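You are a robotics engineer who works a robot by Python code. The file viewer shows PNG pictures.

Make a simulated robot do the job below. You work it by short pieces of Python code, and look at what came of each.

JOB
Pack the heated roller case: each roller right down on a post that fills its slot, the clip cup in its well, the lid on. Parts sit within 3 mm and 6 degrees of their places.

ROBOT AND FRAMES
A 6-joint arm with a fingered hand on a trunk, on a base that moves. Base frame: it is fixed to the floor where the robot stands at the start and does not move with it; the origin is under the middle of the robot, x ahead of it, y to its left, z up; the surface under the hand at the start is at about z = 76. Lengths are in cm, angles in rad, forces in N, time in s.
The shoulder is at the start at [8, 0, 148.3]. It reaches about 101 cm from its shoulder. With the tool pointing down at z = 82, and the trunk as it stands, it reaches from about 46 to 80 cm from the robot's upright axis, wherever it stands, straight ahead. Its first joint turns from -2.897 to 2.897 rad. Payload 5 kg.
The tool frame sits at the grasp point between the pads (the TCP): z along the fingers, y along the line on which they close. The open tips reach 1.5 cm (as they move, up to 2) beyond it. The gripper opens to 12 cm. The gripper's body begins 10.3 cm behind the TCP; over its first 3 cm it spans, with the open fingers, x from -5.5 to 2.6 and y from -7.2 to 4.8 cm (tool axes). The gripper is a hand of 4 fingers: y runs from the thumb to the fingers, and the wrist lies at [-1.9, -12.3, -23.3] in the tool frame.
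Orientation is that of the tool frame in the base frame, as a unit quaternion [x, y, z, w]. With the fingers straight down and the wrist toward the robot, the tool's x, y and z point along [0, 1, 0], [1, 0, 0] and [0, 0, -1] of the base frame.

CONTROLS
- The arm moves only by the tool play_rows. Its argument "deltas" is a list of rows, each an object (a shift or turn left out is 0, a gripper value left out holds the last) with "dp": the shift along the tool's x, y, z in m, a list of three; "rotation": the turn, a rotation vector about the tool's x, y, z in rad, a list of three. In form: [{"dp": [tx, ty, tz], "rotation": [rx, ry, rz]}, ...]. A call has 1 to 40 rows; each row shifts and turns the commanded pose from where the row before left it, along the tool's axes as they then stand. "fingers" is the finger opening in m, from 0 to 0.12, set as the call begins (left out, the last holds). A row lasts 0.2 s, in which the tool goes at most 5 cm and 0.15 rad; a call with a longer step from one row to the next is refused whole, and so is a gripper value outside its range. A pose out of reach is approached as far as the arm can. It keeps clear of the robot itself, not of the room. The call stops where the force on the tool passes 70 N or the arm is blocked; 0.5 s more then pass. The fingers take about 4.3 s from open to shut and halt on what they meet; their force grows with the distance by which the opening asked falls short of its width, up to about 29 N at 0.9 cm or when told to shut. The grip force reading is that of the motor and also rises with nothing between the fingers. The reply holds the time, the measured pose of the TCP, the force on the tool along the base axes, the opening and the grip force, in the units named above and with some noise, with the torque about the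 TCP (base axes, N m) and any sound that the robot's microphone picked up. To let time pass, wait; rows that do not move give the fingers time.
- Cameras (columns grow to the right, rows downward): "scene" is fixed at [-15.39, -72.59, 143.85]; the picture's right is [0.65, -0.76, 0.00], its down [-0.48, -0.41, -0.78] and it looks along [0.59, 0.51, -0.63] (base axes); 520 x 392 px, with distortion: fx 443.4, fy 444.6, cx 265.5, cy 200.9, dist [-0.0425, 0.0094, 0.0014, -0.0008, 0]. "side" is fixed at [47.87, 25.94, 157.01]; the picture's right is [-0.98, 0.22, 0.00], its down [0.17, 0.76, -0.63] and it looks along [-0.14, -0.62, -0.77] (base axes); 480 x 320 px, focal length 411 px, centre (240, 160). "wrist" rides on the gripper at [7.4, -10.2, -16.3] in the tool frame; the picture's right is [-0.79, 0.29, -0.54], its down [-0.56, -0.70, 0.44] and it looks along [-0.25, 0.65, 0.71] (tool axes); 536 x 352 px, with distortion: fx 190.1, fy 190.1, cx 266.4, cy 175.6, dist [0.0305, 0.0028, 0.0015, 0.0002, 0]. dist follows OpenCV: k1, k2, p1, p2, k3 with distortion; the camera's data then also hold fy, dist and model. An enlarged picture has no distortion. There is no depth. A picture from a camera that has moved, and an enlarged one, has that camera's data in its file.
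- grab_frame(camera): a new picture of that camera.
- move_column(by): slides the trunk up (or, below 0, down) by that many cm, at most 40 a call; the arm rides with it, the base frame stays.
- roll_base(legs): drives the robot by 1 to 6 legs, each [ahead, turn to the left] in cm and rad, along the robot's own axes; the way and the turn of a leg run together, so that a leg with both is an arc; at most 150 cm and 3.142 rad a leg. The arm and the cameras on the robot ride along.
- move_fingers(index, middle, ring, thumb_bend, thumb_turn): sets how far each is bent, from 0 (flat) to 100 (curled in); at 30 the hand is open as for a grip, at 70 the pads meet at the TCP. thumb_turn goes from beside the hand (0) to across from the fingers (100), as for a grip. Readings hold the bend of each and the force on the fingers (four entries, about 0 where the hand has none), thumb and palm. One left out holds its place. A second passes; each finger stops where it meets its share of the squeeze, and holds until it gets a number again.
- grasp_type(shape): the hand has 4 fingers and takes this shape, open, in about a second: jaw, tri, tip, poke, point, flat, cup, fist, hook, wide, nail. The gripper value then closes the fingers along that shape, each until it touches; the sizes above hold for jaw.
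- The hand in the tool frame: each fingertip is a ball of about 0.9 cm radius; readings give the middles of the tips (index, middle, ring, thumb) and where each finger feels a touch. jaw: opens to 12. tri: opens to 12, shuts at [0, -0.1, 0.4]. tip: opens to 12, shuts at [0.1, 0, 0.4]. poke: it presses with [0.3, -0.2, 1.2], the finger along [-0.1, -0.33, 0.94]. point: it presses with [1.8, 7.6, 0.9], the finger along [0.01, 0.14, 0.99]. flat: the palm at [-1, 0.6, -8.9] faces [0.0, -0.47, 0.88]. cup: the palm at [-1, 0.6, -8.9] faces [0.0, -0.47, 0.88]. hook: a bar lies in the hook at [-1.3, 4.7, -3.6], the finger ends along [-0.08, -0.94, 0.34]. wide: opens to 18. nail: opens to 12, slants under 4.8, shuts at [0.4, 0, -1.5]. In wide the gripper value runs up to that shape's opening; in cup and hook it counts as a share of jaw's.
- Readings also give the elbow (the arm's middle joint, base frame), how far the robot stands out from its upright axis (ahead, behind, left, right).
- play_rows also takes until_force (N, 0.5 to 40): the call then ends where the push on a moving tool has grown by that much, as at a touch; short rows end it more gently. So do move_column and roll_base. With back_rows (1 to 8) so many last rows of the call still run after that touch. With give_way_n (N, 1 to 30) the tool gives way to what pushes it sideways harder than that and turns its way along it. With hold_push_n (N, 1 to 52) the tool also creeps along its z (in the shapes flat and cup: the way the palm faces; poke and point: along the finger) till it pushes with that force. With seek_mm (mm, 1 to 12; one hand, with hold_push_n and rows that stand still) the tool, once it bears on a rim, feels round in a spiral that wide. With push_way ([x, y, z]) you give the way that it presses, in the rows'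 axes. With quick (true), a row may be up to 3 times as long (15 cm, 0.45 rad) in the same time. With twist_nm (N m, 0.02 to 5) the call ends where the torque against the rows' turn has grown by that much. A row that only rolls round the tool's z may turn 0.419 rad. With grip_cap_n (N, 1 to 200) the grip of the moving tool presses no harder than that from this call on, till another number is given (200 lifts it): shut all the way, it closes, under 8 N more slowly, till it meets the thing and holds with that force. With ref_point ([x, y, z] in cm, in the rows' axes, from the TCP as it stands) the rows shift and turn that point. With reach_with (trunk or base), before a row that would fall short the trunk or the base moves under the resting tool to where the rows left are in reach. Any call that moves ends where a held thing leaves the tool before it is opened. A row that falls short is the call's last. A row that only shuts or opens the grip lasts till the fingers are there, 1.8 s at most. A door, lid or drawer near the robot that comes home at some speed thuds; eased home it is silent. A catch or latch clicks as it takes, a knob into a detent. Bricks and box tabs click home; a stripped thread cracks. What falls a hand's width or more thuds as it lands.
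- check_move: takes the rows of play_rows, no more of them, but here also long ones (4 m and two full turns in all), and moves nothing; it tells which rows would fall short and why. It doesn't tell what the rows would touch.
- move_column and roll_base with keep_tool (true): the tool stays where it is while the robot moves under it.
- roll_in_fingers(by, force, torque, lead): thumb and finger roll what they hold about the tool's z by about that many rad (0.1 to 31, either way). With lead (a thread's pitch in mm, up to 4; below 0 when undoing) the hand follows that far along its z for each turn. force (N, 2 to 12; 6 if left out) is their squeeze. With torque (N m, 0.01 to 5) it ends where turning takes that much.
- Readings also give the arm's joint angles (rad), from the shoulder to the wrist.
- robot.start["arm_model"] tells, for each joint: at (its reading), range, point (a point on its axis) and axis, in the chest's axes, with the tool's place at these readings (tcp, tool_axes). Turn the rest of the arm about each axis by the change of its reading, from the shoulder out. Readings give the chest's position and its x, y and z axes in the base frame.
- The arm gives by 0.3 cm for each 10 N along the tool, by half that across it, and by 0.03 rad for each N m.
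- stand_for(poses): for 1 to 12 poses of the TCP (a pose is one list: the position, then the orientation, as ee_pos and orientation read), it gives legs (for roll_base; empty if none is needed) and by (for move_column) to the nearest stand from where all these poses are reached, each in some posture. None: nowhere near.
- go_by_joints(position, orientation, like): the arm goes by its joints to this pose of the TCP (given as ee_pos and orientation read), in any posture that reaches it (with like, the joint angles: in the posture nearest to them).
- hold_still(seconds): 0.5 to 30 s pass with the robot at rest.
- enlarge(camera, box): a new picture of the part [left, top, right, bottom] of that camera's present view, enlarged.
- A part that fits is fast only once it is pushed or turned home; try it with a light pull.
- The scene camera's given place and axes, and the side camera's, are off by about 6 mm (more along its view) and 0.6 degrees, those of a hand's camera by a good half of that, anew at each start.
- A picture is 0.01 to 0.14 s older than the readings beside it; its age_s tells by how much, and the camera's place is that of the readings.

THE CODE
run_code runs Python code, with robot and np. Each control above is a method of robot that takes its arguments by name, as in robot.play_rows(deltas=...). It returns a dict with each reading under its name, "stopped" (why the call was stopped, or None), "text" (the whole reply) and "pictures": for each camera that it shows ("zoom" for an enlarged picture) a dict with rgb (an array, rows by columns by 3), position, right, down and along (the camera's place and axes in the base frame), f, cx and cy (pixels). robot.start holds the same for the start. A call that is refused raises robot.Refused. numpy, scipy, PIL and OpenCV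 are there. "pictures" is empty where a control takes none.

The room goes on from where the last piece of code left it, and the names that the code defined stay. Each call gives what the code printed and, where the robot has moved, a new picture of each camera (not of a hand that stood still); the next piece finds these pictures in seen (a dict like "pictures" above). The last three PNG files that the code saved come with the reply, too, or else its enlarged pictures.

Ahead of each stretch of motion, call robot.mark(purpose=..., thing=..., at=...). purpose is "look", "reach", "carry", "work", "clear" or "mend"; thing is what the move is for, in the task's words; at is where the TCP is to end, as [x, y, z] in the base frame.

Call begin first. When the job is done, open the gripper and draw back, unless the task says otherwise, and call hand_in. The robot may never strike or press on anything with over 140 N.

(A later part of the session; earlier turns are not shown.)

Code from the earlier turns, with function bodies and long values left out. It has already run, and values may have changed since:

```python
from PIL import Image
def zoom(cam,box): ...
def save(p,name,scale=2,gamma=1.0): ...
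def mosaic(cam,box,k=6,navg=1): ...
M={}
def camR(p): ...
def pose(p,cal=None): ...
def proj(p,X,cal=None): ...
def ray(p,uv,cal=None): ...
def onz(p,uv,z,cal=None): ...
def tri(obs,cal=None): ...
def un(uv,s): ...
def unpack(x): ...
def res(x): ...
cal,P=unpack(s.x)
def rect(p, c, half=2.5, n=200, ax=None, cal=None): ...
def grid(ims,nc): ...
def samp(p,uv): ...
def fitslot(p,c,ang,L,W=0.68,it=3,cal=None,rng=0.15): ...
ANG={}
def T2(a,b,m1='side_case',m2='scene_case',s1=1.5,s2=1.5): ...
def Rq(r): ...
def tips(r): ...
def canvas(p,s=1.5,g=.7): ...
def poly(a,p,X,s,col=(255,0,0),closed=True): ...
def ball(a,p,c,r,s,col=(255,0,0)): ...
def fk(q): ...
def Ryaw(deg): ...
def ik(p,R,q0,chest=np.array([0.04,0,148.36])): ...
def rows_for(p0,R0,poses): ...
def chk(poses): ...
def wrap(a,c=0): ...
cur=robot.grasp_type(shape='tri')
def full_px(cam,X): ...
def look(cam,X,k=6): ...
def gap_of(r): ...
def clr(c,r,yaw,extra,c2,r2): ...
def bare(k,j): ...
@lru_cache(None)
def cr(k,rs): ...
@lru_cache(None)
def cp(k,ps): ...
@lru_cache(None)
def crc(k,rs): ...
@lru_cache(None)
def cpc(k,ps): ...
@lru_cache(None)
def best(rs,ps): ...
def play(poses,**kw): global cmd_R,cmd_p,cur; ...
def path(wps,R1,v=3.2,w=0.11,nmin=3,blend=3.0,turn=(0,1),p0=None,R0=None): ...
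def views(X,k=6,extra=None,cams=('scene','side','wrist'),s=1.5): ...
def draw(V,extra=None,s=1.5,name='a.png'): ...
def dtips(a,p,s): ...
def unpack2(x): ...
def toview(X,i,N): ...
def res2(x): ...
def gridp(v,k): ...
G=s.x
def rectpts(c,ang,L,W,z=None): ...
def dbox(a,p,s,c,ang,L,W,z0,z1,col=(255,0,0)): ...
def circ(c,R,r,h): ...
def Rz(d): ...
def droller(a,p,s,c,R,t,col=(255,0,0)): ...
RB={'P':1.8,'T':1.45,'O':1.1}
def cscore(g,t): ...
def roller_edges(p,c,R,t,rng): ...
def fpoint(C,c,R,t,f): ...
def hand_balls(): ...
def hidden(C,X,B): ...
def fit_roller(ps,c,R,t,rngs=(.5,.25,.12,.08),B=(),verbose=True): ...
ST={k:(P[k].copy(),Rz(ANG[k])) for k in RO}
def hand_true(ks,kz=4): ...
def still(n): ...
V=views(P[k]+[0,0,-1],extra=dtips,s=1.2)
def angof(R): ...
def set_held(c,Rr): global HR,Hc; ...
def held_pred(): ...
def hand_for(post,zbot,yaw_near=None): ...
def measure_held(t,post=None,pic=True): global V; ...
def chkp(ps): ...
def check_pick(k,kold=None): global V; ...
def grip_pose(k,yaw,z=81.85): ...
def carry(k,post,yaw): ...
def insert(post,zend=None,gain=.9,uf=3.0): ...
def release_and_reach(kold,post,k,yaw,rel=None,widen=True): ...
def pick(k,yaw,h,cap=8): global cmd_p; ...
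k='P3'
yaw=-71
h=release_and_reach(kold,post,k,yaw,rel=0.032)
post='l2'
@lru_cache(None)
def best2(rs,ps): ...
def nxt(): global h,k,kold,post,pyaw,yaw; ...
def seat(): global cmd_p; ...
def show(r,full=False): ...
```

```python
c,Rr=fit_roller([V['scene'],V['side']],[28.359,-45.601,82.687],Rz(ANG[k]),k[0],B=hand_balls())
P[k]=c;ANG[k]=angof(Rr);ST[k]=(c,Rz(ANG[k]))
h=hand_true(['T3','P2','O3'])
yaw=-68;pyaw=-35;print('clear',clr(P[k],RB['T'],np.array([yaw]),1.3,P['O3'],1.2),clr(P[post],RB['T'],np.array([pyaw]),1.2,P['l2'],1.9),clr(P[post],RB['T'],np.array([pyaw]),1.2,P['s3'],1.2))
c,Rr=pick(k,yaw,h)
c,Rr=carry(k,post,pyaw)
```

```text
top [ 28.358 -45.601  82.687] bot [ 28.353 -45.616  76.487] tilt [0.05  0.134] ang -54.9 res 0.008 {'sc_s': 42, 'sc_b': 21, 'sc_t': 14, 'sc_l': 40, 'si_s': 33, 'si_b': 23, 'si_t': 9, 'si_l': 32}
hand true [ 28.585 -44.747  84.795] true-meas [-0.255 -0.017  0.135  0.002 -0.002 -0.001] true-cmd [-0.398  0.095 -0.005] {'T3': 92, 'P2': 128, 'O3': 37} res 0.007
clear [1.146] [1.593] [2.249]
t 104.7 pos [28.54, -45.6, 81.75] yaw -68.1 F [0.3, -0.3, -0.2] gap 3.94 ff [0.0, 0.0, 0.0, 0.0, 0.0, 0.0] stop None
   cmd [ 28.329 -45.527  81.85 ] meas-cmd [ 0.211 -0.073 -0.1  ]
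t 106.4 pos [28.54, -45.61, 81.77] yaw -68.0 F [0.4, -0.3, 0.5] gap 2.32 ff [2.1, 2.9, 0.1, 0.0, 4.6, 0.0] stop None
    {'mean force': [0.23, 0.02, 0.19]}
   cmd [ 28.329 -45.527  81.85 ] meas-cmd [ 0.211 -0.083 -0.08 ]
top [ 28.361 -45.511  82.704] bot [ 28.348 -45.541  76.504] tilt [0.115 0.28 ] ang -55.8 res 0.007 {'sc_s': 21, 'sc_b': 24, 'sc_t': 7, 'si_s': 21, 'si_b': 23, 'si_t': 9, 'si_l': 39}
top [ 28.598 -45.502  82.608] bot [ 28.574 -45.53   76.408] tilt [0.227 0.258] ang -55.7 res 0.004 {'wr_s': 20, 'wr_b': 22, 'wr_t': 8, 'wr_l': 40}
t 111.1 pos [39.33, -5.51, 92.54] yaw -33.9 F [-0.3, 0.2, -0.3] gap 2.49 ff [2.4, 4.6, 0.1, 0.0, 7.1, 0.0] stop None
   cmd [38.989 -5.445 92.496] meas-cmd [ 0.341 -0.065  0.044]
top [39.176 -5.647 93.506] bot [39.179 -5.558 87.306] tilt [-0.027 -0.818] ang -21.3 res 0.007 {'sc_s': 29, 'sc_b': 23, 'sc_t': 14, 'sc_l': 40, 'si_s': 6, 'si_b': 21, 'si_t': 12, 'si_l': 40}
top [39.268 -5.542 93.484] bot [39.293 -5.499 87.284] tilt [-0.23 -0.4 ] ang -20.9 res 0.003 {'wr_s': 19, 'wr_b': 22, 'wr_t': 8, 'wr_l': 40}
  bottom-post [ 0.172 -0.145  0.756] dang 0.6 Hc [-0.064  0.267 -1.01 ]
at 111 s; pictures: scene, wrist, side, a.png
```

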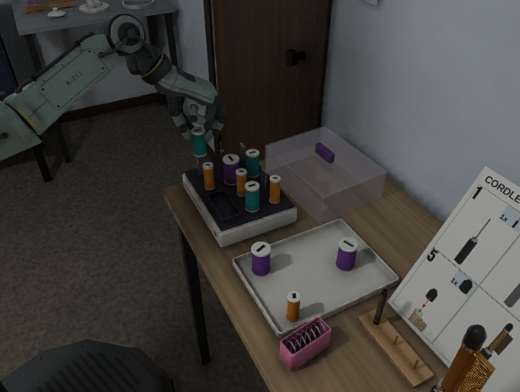

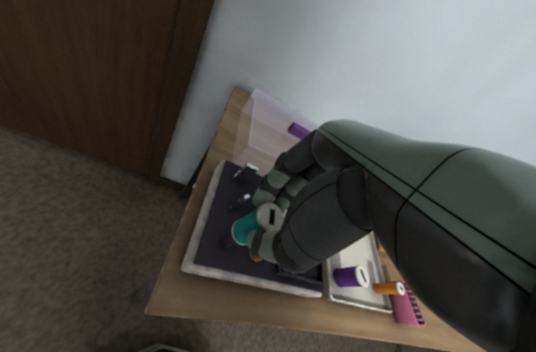

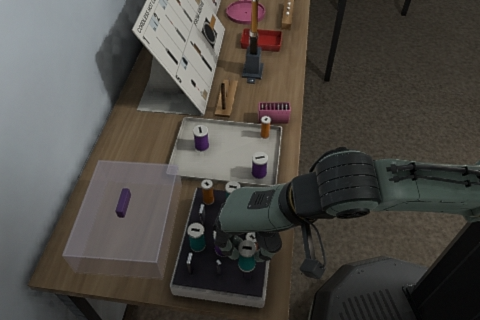

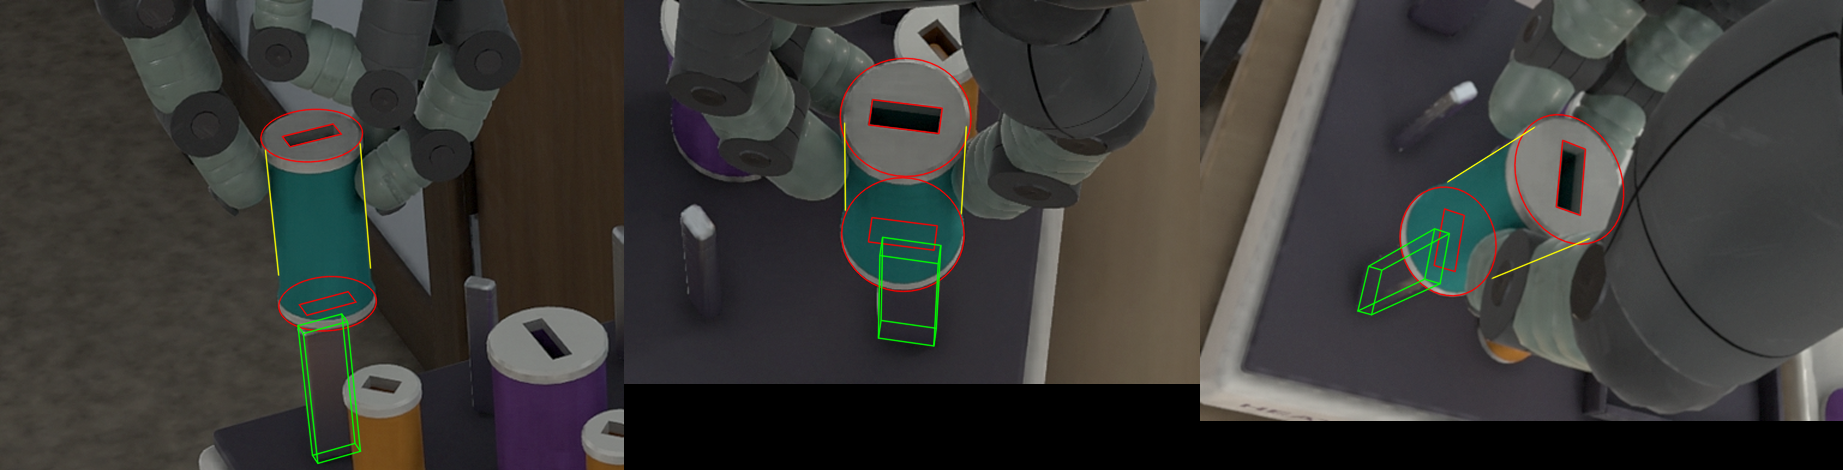

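```python
seat();nxt()
```

```text
t 114.9 pos [39.24, -5.26, 86.58] yaw -34.5 F [0.5, 0.0, 1.5] gap 2.49 ff [2.6, 4.6, 0.1, 0.1, 7.2, 0.1] stop stopped in row 15: the force on the tool changed by as much as was asked; the commanded pose now lies on the row's line, as far along as the tool got
   cmd [39.24 -5.26 86.58] meas-cmd [0. 0. 0.]
top [39.055 -5.378 87.608] bot [39.059 -5.398 81.408] tilt [-0.043  0.178] ang -22.1 res 0.009 {'sc_s': 15, 'sc_b': 15, 'sc_t': 15, 'sc_l': 33, 'si_s': 6, 'si_b': 23, 'si_t': 12, 'si_l': 40}
top [39.072 -5.271 87.617] bot [39.087 -5.323 81.418] tilt [-0.134  0.478] ang -21.7 res 0.004 {'wr_s': 20, 'wr_b': 21, 'wr_t': 8, 'wr_l': 40}
  bottom-post [ 0.052  0.016 -5.142] dang -0.1 Hc [-0.214 -0.079 -1.026]
t 116.3 pos [39.26, -5.26, 86.55] yaw -34.5 F [-0.4, -0.6, 0.0] gap 3.98 ff [0.1, 0.1, 0.1, 0.0, 0.0, 0.0] stop None
    {'mean force': [-0.05, -0.29, 0.58]}
   cmd [39.24 -5.26 86.58] meas-cmd [ 0.02  0.   -0.03]
t 120.8 pos [41.4, -45.02, 84.86] yaw -33.9 F [0.2, -0.3, 0.7] gap 4.62 ff [0.0, 0.1, 0.0, 0.0, 0.0, 0.0] stop None
   cmd [ 41.412 -44.947  84.8  ] meas-cmd [-0.012 -0.073  0.06 ]
expected [ 41.478 -44.992  82.691] 89.48284175884694
top [ 41.473 -45.     82.685] bot [ 41.474 -45.005  76.485] tilt [-0.011  0.041] ang 89.5 res 0.005 {'sc_s': 44, 'sc_b': 24, 'sc_t': 14, 'sc_l': 50, 'si_s': 38, 'si_b': 24, 'si_t': 14, 'si_l': 50}
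placed T3 [39.007 -5.414 87.6  ] -21.59003093364954
top [39.073 -5.379 87.618] bot [39.063 -5.404 81.418] tilt [0.097 0.23 ] ang -21.7 res 0.005 {'sc_b': 15, 'si_s': 34, 'si_b': 23, 'si_t': 14, 'si_l': 40}
hand true [ 41.198 -45.044  84.882] true-meas [-0.202 -0.024  0.022  0.001  0.    -0.   ] true-cmd [-0.214 -0.097  0.082] {'P2': 106} res 0.003
at 121 s; pictures: scene, wrist, side, a.png
```

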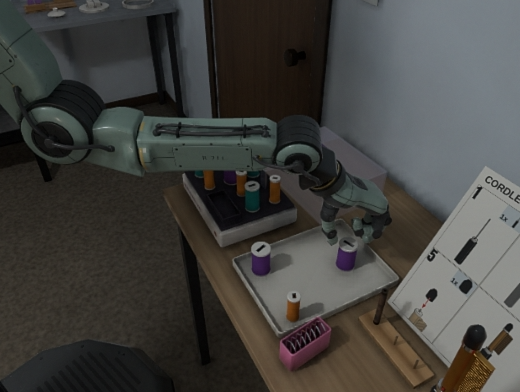

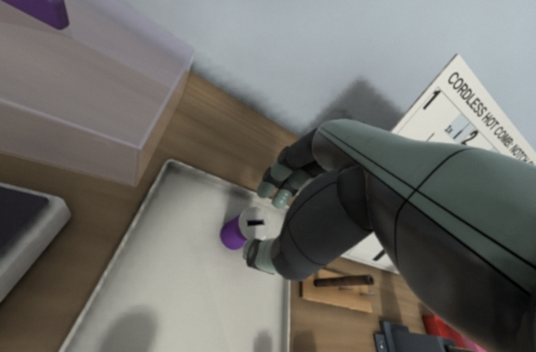

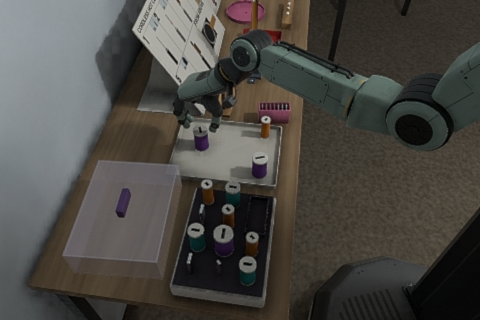

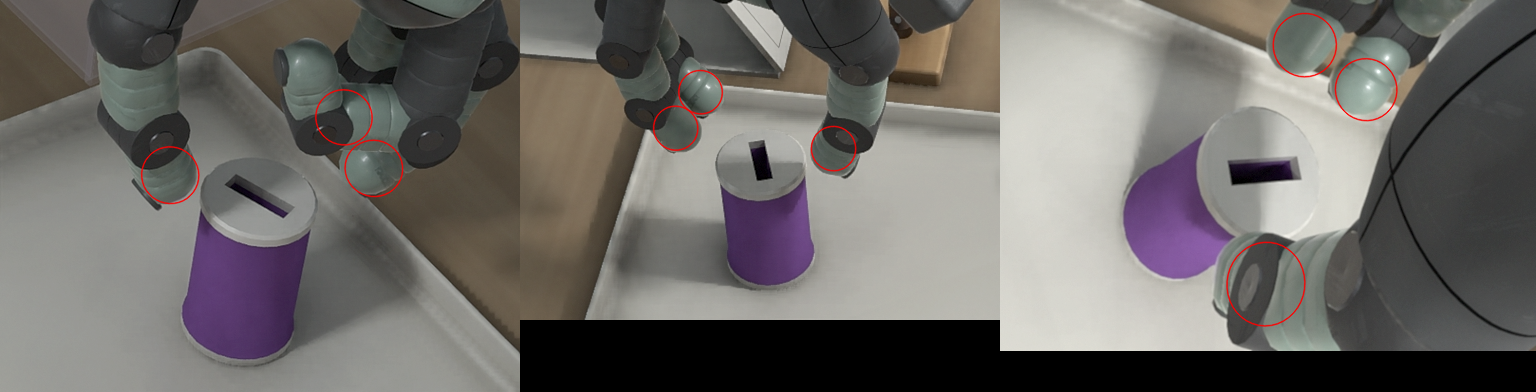

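```python
c,Rr=pick(k,yaw,h)
c,Rr=carry(k,post,pyaw)
```

```text
t 121.8 pos [41.47, -44.98, 81.85] yaw -33.9 F [-0.7, -0.4, 0.6] gap 4.62 ff [0.0, 0.1, 0.1, 0.0, 0.1, 0.0] stop None
   cmd [ 41.412 -44.947  81.85 ] meas-cmd [ 0.058 -0.033  0.   ]
t 123.5 pos [41.43, -44.96, 81.89] yaw -33.9 F [-0.2, 0.0, -0.2] gap 3.28 ff [1.6, 2.8, 0.1, 0.1, 4.3, 0.0] stop None
    {'mean force': [0.0, -0.07, 0.25]}
   cmd [ 41.412 -44.947  81.85 ] meas-cmd [ 0.018 -0.013  0.04 ]
top [ 41.272 -44.838  82.703] bot [ 41.277 -44.812  76.503] tilt [-0.043 -0.244] ang 89.0 res 0.006 {'sc_s': 28, 'sc_b': 24, 'sc_t': 12, 'sc_l': 40, 'si_s': 23, 'si_b': 24, 'si_t': 12, 'si_l': 50}
top [ 41.411 -44.599  82.667] bot [ 41.403 -44.597  76.467] tilt [ 0.078 -0.017] ang 89.0 res 0.004 {'wr_s': 19, 'wr_b': 22, 'wr_t': 9, 'wr_l': 50}
t 127.2 pos [45.45, -19.76, 92.48] yaw -54.4 F [0.8, 0.3, -1.0] gap 3.07 ff [2.5, 4.4, 0.0, 0.0, 6.9, 0.0] stop None
   cmd [ 45.276 -19.831  92.497] meas-cmd [ 0.174  0.071 -0.017]
top [ 45.229 -19.697  93.346] bot [ 45.332 -19.575  87.148] tilt [-0.947 -1.122] ang 68.3 res 0.005 {'sc_s': 29, 'sc_b': 23, 'sc_t': 14, 'sc_l': 50, 'si_s': 19, 'si_b': 22, 'si_t': 5, 'si_l': 26}
top [ 45.541 -19.464  93.256] bot [ 45.649 -19.371  87.058] tilt [-0.989 -0.859] ang 68.3 res 0.002 {'wr_s': 20, 'wr_b': 22, 'wr_t': 8, 'wr_l': 50}
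  bottom-post [0.149 0.104 0.598] dang -0.2 Hc [ 0.04  -0.136 -0.849]
at 127 s; pictures: scene, wrist, side, a.png
```

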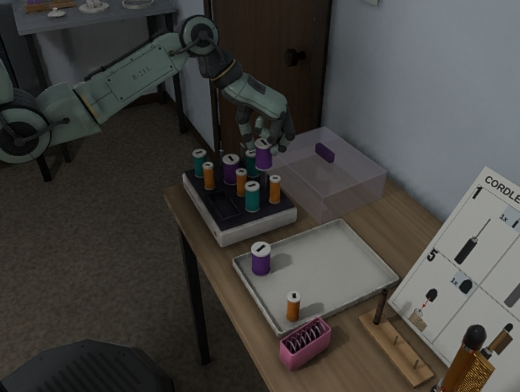

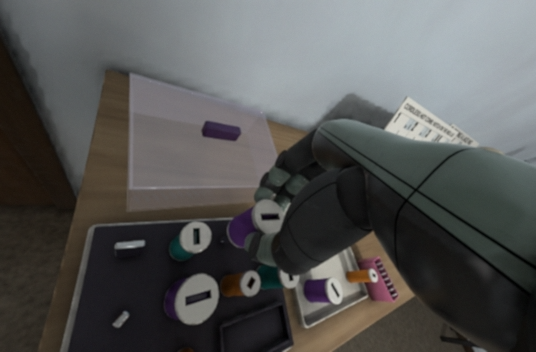

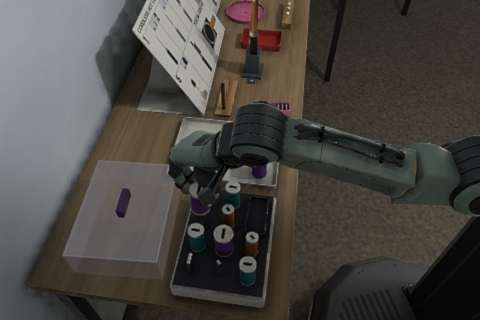

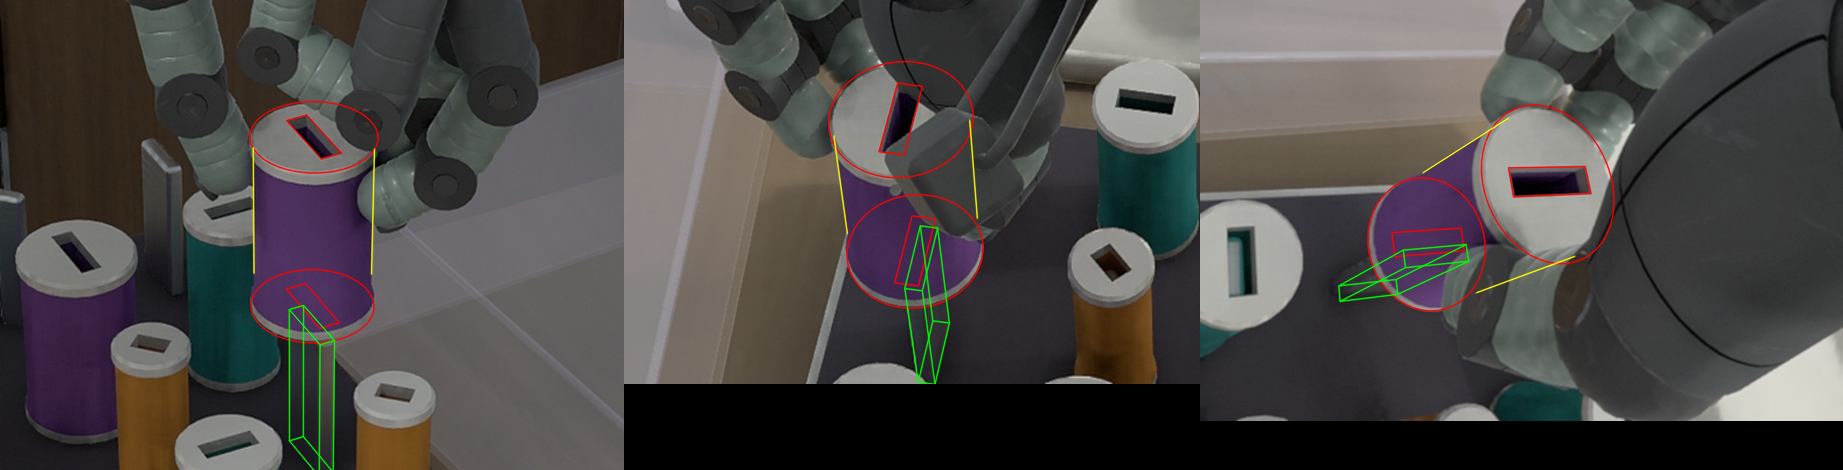

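```python
seat();nxt()
```

```text
t 130.5 pos [45.31, -19.85, 86.76] yaw -54.5 F [1.0, -0.5, 1.1] gap 3.06 ff [2.5, 5.3, 0.0, 0.0, 7.3, 0.0] stop None
   cmd [ 45.222 -19.83   86.653] meas-cmd [ 0.088 -0.02   0.107]
top [ 45.153 -19.667  87.618] bot [ 45.161 -19.668  81.418] tilt [-0.069  0.014] ang 68.5 res 0.005 {'sc_s': 15, 'sc_b': 13, 'sc_t': 13, 'sc_l': 49, 'si_s': 19, 'si_b': 0, 'si_t': 8, 'si_l': 29}
top [ 45.32  -19.623  87.564] bot [ 45.335 -19.696  81.364] tilt [-0.135  0.677] ang 68.7 res 0.005 {'wr_s': 17, 'wr_b': 13, 'wr_t': 9, 'wr_l': 50}
  bottom-post [-0.023  0.011 -5.132] dang 0.3 Hc [ 0.018 -0.167 -0.967]
t 131.9 pos [45.29, -19.84, 86.73] yaw -54.5 F [-1.2, -0.2, -0.3] gap 4.33 ff [0.0, 0.1, 0.0, 0.0, 0.0, 0.0] stop None
    {'mean force': [0.0, 0.08, 0.4]}
   cmd [ 45.266 -19.84   86.706] meas-cmd [ 0.024 -0.     0.024]
t 135.8 pos [24.41, -44.86, 84.79] yaw -58.3 F [-0.6, -0.9, -0.5] gap 4.33 ff [0.0, 0.0, 0.0, 0.0, 0.0, 0.0] stop None
   cmd [ 24.485 -44.837  84.8  ] meas-cmd [-0.075 -0.023 -0.01 ]
expected [ 24.527 -44.905  82.691] 45.0999438025246
top [ 24.524 -44.901  82.699] bot [ 24.519 -44.909  76.499] tilt [0.048 0.078] ang 45.0 res 0.008 {'sc_s': 43, 'sc_b': 23, 'sc_t': 13, 'sc_l': 21, 'si_s': 42, 'si_b': 24, 'si_t': 12, 'si_l': 30}
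placed P2 [ 45.183 -19.679  87.6  ] 68.40996906635046
top [ 45.151 -19.673  87.602] bot [ 45.152 -19.652  81.402] tilt [-0.004 -0.201] ang 69.4 res 0.006 {'sc_s': 33, 'sc_b': 12, 'sc_t': 14, 'sc_l': 50, 'si_s': 38, 'si_b': 5, 'si_t': 15, 'si_l': 50}
hand true [ 24.178 -45.034  84.731] true-meas [-0.232 -0.174 -0.059  0.002  0.    -0.001] true-cmd [-0.307 -0.197 -0.069] {'O3': 106, 'P1': 81} res 0.007
at 136 s; pictures: scene, wrist, side, a.png
```

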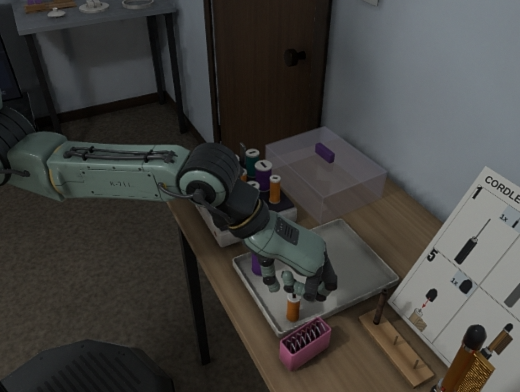

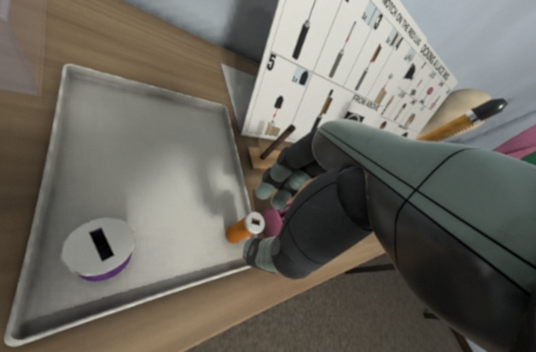

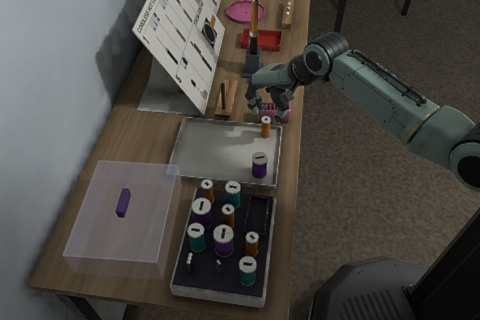

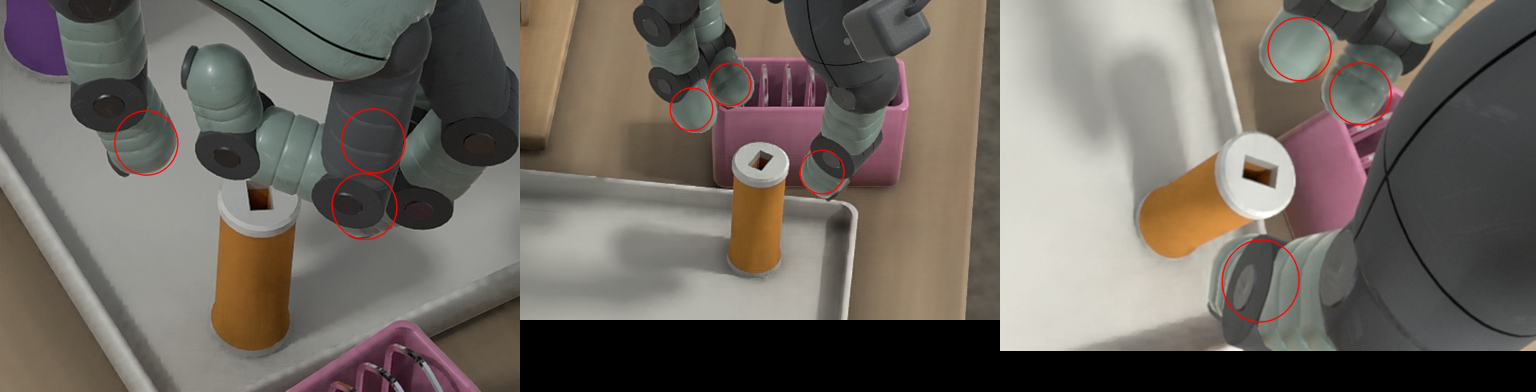

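```python
c,Rr=pick(k,-56,h)
c,Rr=carry(k,post,12.5)
```

```text
t 136.8 pos [24.6, -44.71, 81.76] yaw -56.0 F [-0.3, -0.3, -0.1] gap 3.2 ff [0.0, 0.0, 0.0, 0.1, 0.0, 0.0] stop None
   cmd [ 24.482 -44.839  81.85 ] meas-cmd [ 0.118  0.129 -0.09 ]
t 138.5 pos [24.59, -44.71, 81.79] yaw -56.0 F [0.3, 0.3, 0.7] gap 1.8 ff [1.8, 1.6, 0.0, 0.1, 3.3, 0.0] stop None
    {'mean force': [-0.02, -0.04, 0.34]}
   cmd [ 24.482 -44.839  81.85 ] meas-cmd [ 0.108  0.129 -0.06 ]
top [ 24.496 -44.769  82.757] bot [ 24.307 -44.622  76.561] tilt [ 1.743 -1.364] ang 42.9 res 0.007 {'sc_s': 22, 'sc_b': 24, 'sc_t': 0, 'si_s': 25, 'si_b': 24, 'si_t': 9, 'si_l': 30}
top [ 24.726 -44.667  82.633] bot [ 24.526 -44.525  76.438] tilt [ 1.853 -1.313] ang 43.1 res 0.004 {'wr_s': 21, 'wr_b': 24, 'wr_t': 7, 'wr_l': 30}
t 143.5 pos [44.33, -7.24, 92.45] yaw 14.1 F [0.3, 0.1, -0.3] gap 1.46 ff [2.3, 3.4, 0.0, 0.1, 5.3, 0.0] stop None
   cmd [44.179 -7.472 92.443] meas-cmd [0.151 0.232 0.007]
top [44.491 -7.503 93.338] bot [44.376 -7.443 87.14 ] tilt [ 1.07  -0.555] ang 113.0 res 0.005 {'sc_s': 29, 'sc_b': 24, 'sc_t': 9, 'sc_l': 2, 'si_s': 19, 'si_b': 21, 'si_t': 11, 'si_l': 30}
top [44.333 -7.43  93.32 ] bot [44.277 -7.386 87.12 ] tilt [ 0.521 -0.412] ang 112.8 res 0.004 {'wr_s': 19, 'wr_b': 23, 'wr_t': 7, 'wr_l': 30}
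  bottom-post [ 0.258 -0.007  0.59 ] dang -0.6 Hc [-0.108  0.295 -0.895]
at 143 s; pictures: scene, wrist, side, a.png
```

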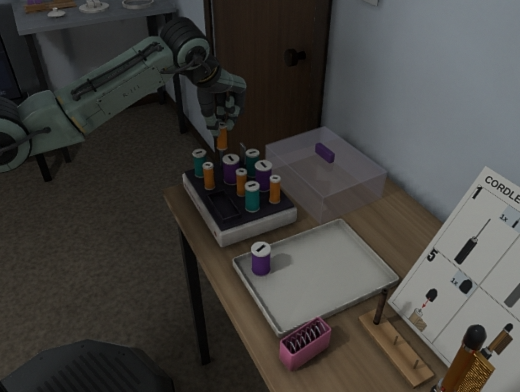

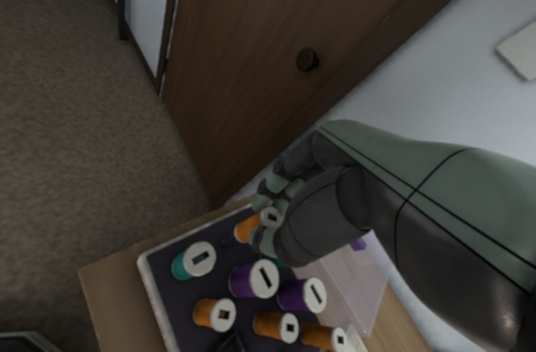

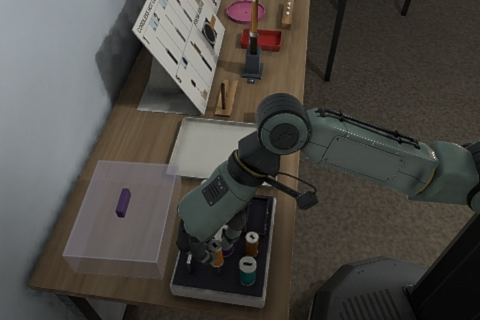

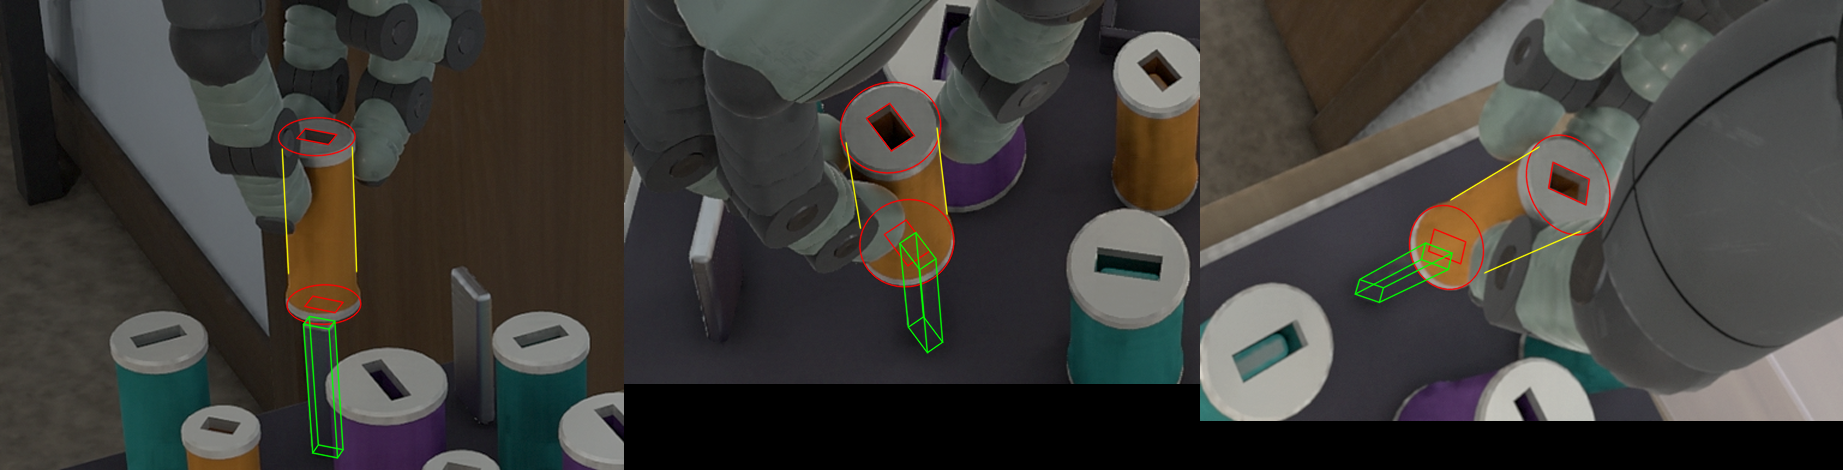

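```python
seat();nxt()
```

```text
t 146.7 pos [43.96, -7.25, 86.69] yaw 14.5 F [-0.2, -0.5, 1.0] gap 1.55 ff [2.4, 3.7, 0.0, 0.0, 5.6, 0.0] stop None
   cmd [43.857 -7.422 86.6  ] meas-cmd [0.103 0.172 0.09 ]
top [44.066 -7.373 87.621] bot [44.093 -7.485 81.422] tilt [-0.244  1.031] ang 112.5 res 0.005 {'sc_s': 14, 'sc_b': 13, 'sc_t': 9, 'sc_l': 1, 'si_s': 18, 'si_b': 17, 'si_t': 11, 'si_l': 30}
top [44.038 -7.357 87.41 ] bot [44.586 -7.594 81.239] tilt [-5.063  2.194] ang 111.2 res 0.007 {'wr_s': 13, 'wr_b': 5, 'wr_t': 7, 'wr_l': 29}
  bottom-post [-0.025 -0.049 -5.128] dang -2.3 Hc [-0.019  0.229 -1.018]
t 148.2 pos [44.04, -7.2, 86.47] yaw 14.5 F [0.1, -0.4, 0.4] gap 3.26 ff [0.0, 0.0, 0.1, 0.1, 0.1, 0.0] stop None
    {'mean force': [0.04, -0.11, 0.74]}
   cmd [43.908 -7.336 86.645] meas-cmd [ 0.132  0.136 -0.175]
t 152.4 pos [29.44, -32.94, 84.81] yaw -43.7 F [0.2, -0.5, -1.2] gap 4.51 ff [0.0, 0.1, 0.1, 0.0, 0.0, 0.0] stop None
   cmd [ 29.185 -32.991  84.8  ] meas-cmd [0.255 0.051 0.01 ]
expected [ 29.243 -33.046  82.691] 8.463197407915995e-05
top [ 29.24  -33.043  82.697] bot [ 29.238 -33.048  76.497] tilt [0.024 0.046] ang -0.0 res 0.007 {'sc_s': 42, 'sc_b': 24, 'sc_t': 14, 'sc_l': 50, 'si_s': 37, 'si_b': 24, 'si_t': 14, 'si_l': 50}
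placed O3 [44.118 -7.436 87.6  ] 113.40996906635046
top [44.094 -7.462 87.597] bot [44.096 -7.48  81.397] tilt [-0.014  0.162] ang 112.8 res 0.005 {'sc_s': 9, 'sc_t': 4, 'sc_l': 30, 'si_s': 36, 'si_b': 24, 'si_t': 12, 'si_l': 30}
hand true [ 29.321 -33.014  84.883] true-meas [-0.119 -0.074  0.073  0.001 -0.001 -0.   ] true-cmd [ 0.136 -0.023  0.083] {'P1': 102} res 0.004
at 152 s; pictures: scene, wrist, side, a.png
```

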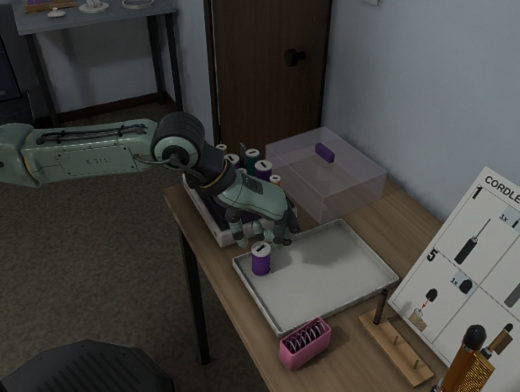

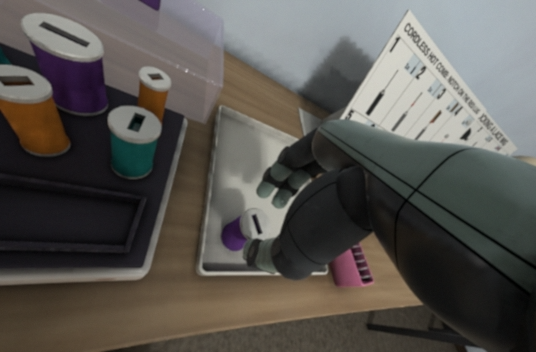

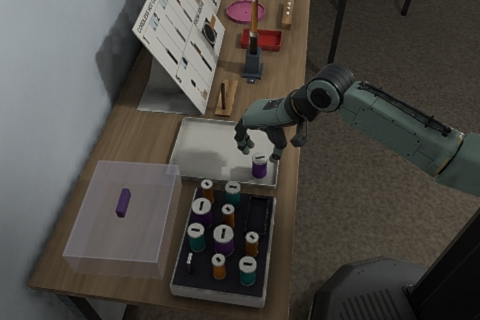

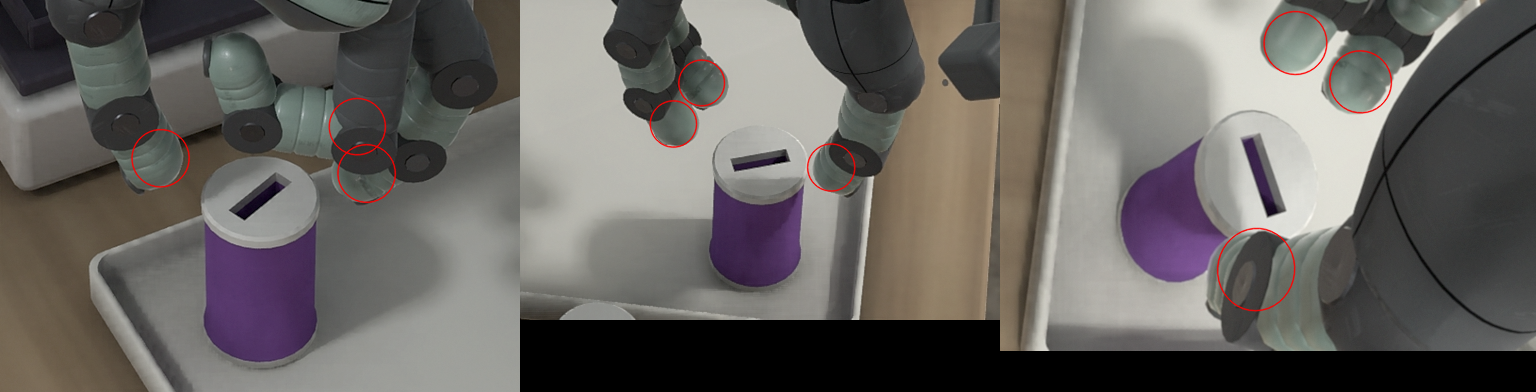

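```python
M['wrist_well']=mosaic('wrist',[0,160,170,290],k=5);M['wrist_well']['off']=h-np.array(cur['ee_pos'])
M['side_cup']=look('side',[20.5,-50.5,79]);M['scene_cup']=look('scene',[20.5,-50.5,79])
c,Rr=pick(k,yaw,h)
c,Rr=carry(k,post,pyaw)
```

```text
t 153.4 pos [29.1, -32.71, 81.59] yaw -43.7 F [0.2, -0.5, 0.0] gap 4.51 ff [0.1, 0.0, 0.0, 0.0, 0.0, 0.0] stop None
   cmd [ 29.185 -32.991  81.85 ] meas-cmd [-0.085  0.281 -0.26 ]
t 154.9 pos [29.09, -32.75, 81.59] yaw -43.7 F [0.2, 0.4, 0.0] gap 3.15 ff [2.9, 2.1, 0.0, 0.1, 5.2, 0.1] stop None
    {'mean force': [0.03, -0.17, 0.21]}
   cmd [ 29.185 -32.991  81.85 ] meas-cmd [-0.095  0.241 -0.26 ]
top [ 29.078 -32.913  82.729] bot [ 29.028 -32.885  76.529] tilt [ 0.461 -0.254] ang 2.0 res 0.007 {'sc_s': 25, 'sc_b': 24, 'sc_t': 15, 'sc_l': 2, 'si_s': 21, 'si_b': 24, 'si_t': 12, 'si_l': 50}
top [ 29.153 -32.855  82.577] bot [ 29.096 -32.846  76.377] tilt [ 0.527 -0.083] ang 1.8 res 0.003 {'wr_s': 19, 'wr_b': 21, 'wr_t': 8, 'wr_l': 48}
t 159.6 pos [49.33, -9.22, 92.38] yaw 23.0 F [0.3, 0.6, -0.3] gap 3.15 ff [3.4, 2.9, 0.0, 0.0, 6.9, 0.1] stop None
   cmd [49.342 -9.391 92.471] meas-cmd [-0.012  0.171 -0.091]
top [49.462 -9.19  93.324] bot [49.375 -9.215 87.125] tilt [0.804 0.231] ang 66.4 res 0.006 {'sc_s': 29, 'sc_b': 24, 'sc_t': 7, 'sc_l': 28, 'si_s': 17, 'si_b': 21, 'si_t': 14, 'si_l': 50}
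top [49.268 -9.072 93.19 ] bot [49.225 -9.117 86.991] tilt [0.398 0.409] ang 66.7 res 0.004 {'wr_s': 20, 'wr_b': 20, 'wr_t': 9, 'wr_l': 50}
  bottom-post [0.147 0.243 0.575] dang -1.7 Hc [ 0.138  0.189 -0.854]
at 160 s; pictures: scene, wrist, side, a.png
```

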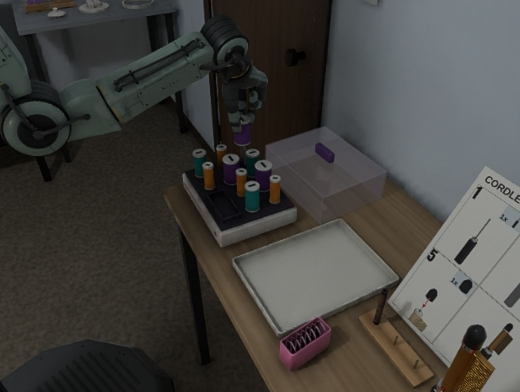

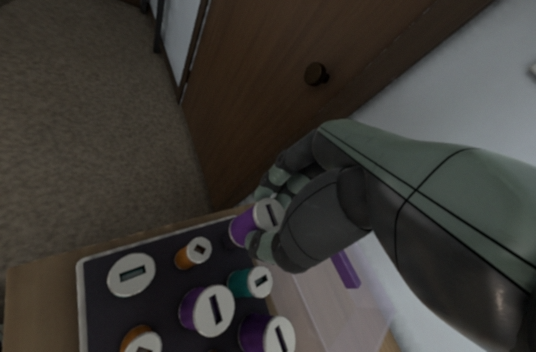

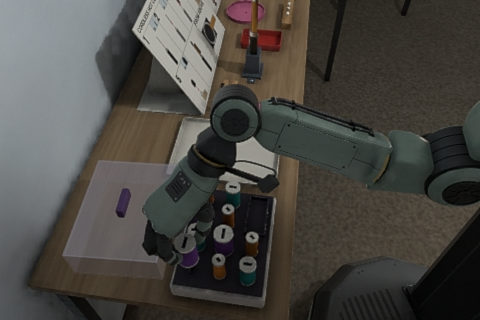

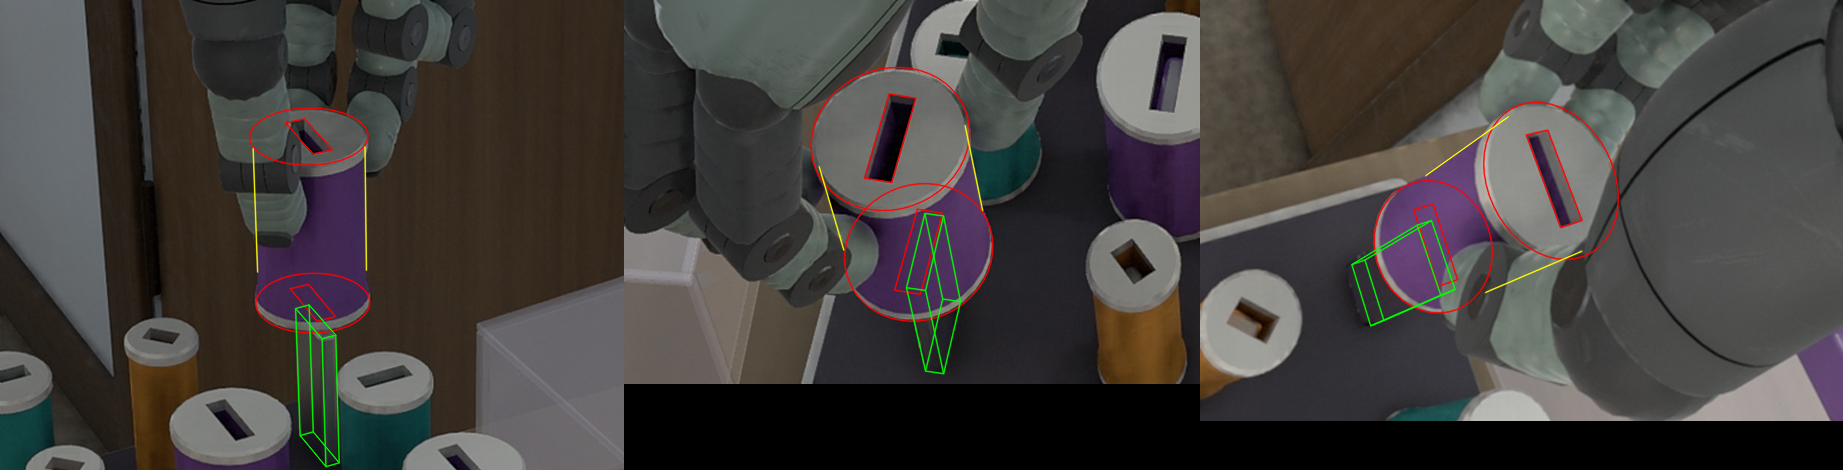

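```python
seat()
WELL=np.array([T2(a,b)[0] for a,b in[((767,141),(573,678)),((941,161),(404,732)),((900,487),(256,511)),((712,464),(417,461))]])
WIN=np.array([T2(a,b)[0] for a,b in[((777,149),(557,676)),((929,167),(410,723)),((889,479),(272,512)),((725,458),(412,469))]])
CUPP=np.array([T2(a,b,'side_tray','scene_tray',1.5,1)[0] for a,b in [((843,67),(626,713)),((1123,66),(386,882)),((1132,142),(311,789)),((840,143),(544,636))]])
U=np.array([np.cos(G[2]),np.sin(G[2]),0]);Vv=np.array([-U[1],U[0],0]);C0=np.array([G[0],G[1],0])
def uvz(X): X=np.asarray(X)-C0;return np.stack([X@U,X@Vv,X[...,2]],-1)
print(uvz(WELL),uvz(WIN),CUPP,CUPP.mean(0),sep='\n')
DECK=np.array([T2(a,b)[0] for a,b in[((292,68),(1047,603)),((980,153),(392,828)),((877,1050),(59,300)),((67,935),(645,140))]]);print(uvz(DECK))
def rview(p,c,ax,half=6,n=720,g=.6):
    a=(255*(rect(p,c,half,n,ax)/255.)**g).astype(np.uint8).copy()
    for t in np.arange(-half,half+.01,1):
        i=int(round((t+half)/(2*half)*(n-1)));a[i,::6]=(255,255,0);a[::6,i]=(255,255,0)
    return a
wc=C0-5.5*U-5.5*Vv+[0,0,82.6]
ims=[rview(M[m],wc-(M[m].get('off',0)),(U,Vv),g=.45) for m in('side_case','scene_case','wrist_well')]
Image.fromarray(np.hstack([a[:,150:570] for a in ims])).save('b.png')
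cc=CUPP.mean(0);ca_=np.radians(-12.4);cu=np.array([np.cos(ca_),np.sin(ca_),0]);cv=np.array([-cu[1],cu[0],0])
Image.fromarray(np.vstack([rview(M[m],cc,(cu,cv),n=1080)[300:780] for m in('side_cup','scene_cup')])).save('c.png')
```

```text
t 163.1 pos [49.18, -9.49, 86.65] yaw 24.3 F [-0.7, 0.1, -0.4] gap 3.07 ff [3.3, 3.2, 0.0, 0.0, 7.4, 0.0] stop None
   cmd [49.148 -9.632 86.644] meas-cmd [0.032 0.142 0.006]
top [49.273 -9.469 87.617] bot [49.287 -9.447 81.417] tilt [-0.133 -0.204] ang 68.7 res 0.006 {'sc_s': 9, 'sc_b': 8, 'sc_t': 8, 'sc_l': 30, 'si_s': 17, 'si_b': 19, 'si_t': 14, 'si_l': 50}
top [49.151 -9.47  87.618] bot [49.204 -9.44  81.418] tilt [-0.483 -0.278] ang 69.0 res 0.002 {'wr_s': 21, 'wr_b': 10, 'wr_t': 9, 'wr_l': 50}
  bottom-post [ 0.059  0.011 -5.133] dang 0.6 Hc [ 0.094  0.194 -0.97 ]
[[ -3.464 -10.089  82.556]
 [ -7.728 -10.096  82.604]
 [ -7.767  -1.051  82.659]
 [ -3.463  -1.001  82.663]]
[[-3.756 -9.874 82.573]
 [-7.471 -9.874 82.605]
 [-7.461 -1.239 82.64 ]
 [-3.713 -1.216 82.642]]
[[ 24.277 -53.07   81.15 ]
 [ 16.006 -51.289  81.041]
 [ 16.774 -48.076  81.091]
 [ 25.059 -49.916  81.04 ]]
[ 20.529 -50.588  81.081]
[[  8.696 -11.392  81.232]
 [ -8.665 -11.461  81.14 ]
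 [ -8.684  11.407  81.299]
 [  8.706  11.438  81.208]]
at 163 s; pictures: scene, wrist, side, a.png, b.png, c.png
```

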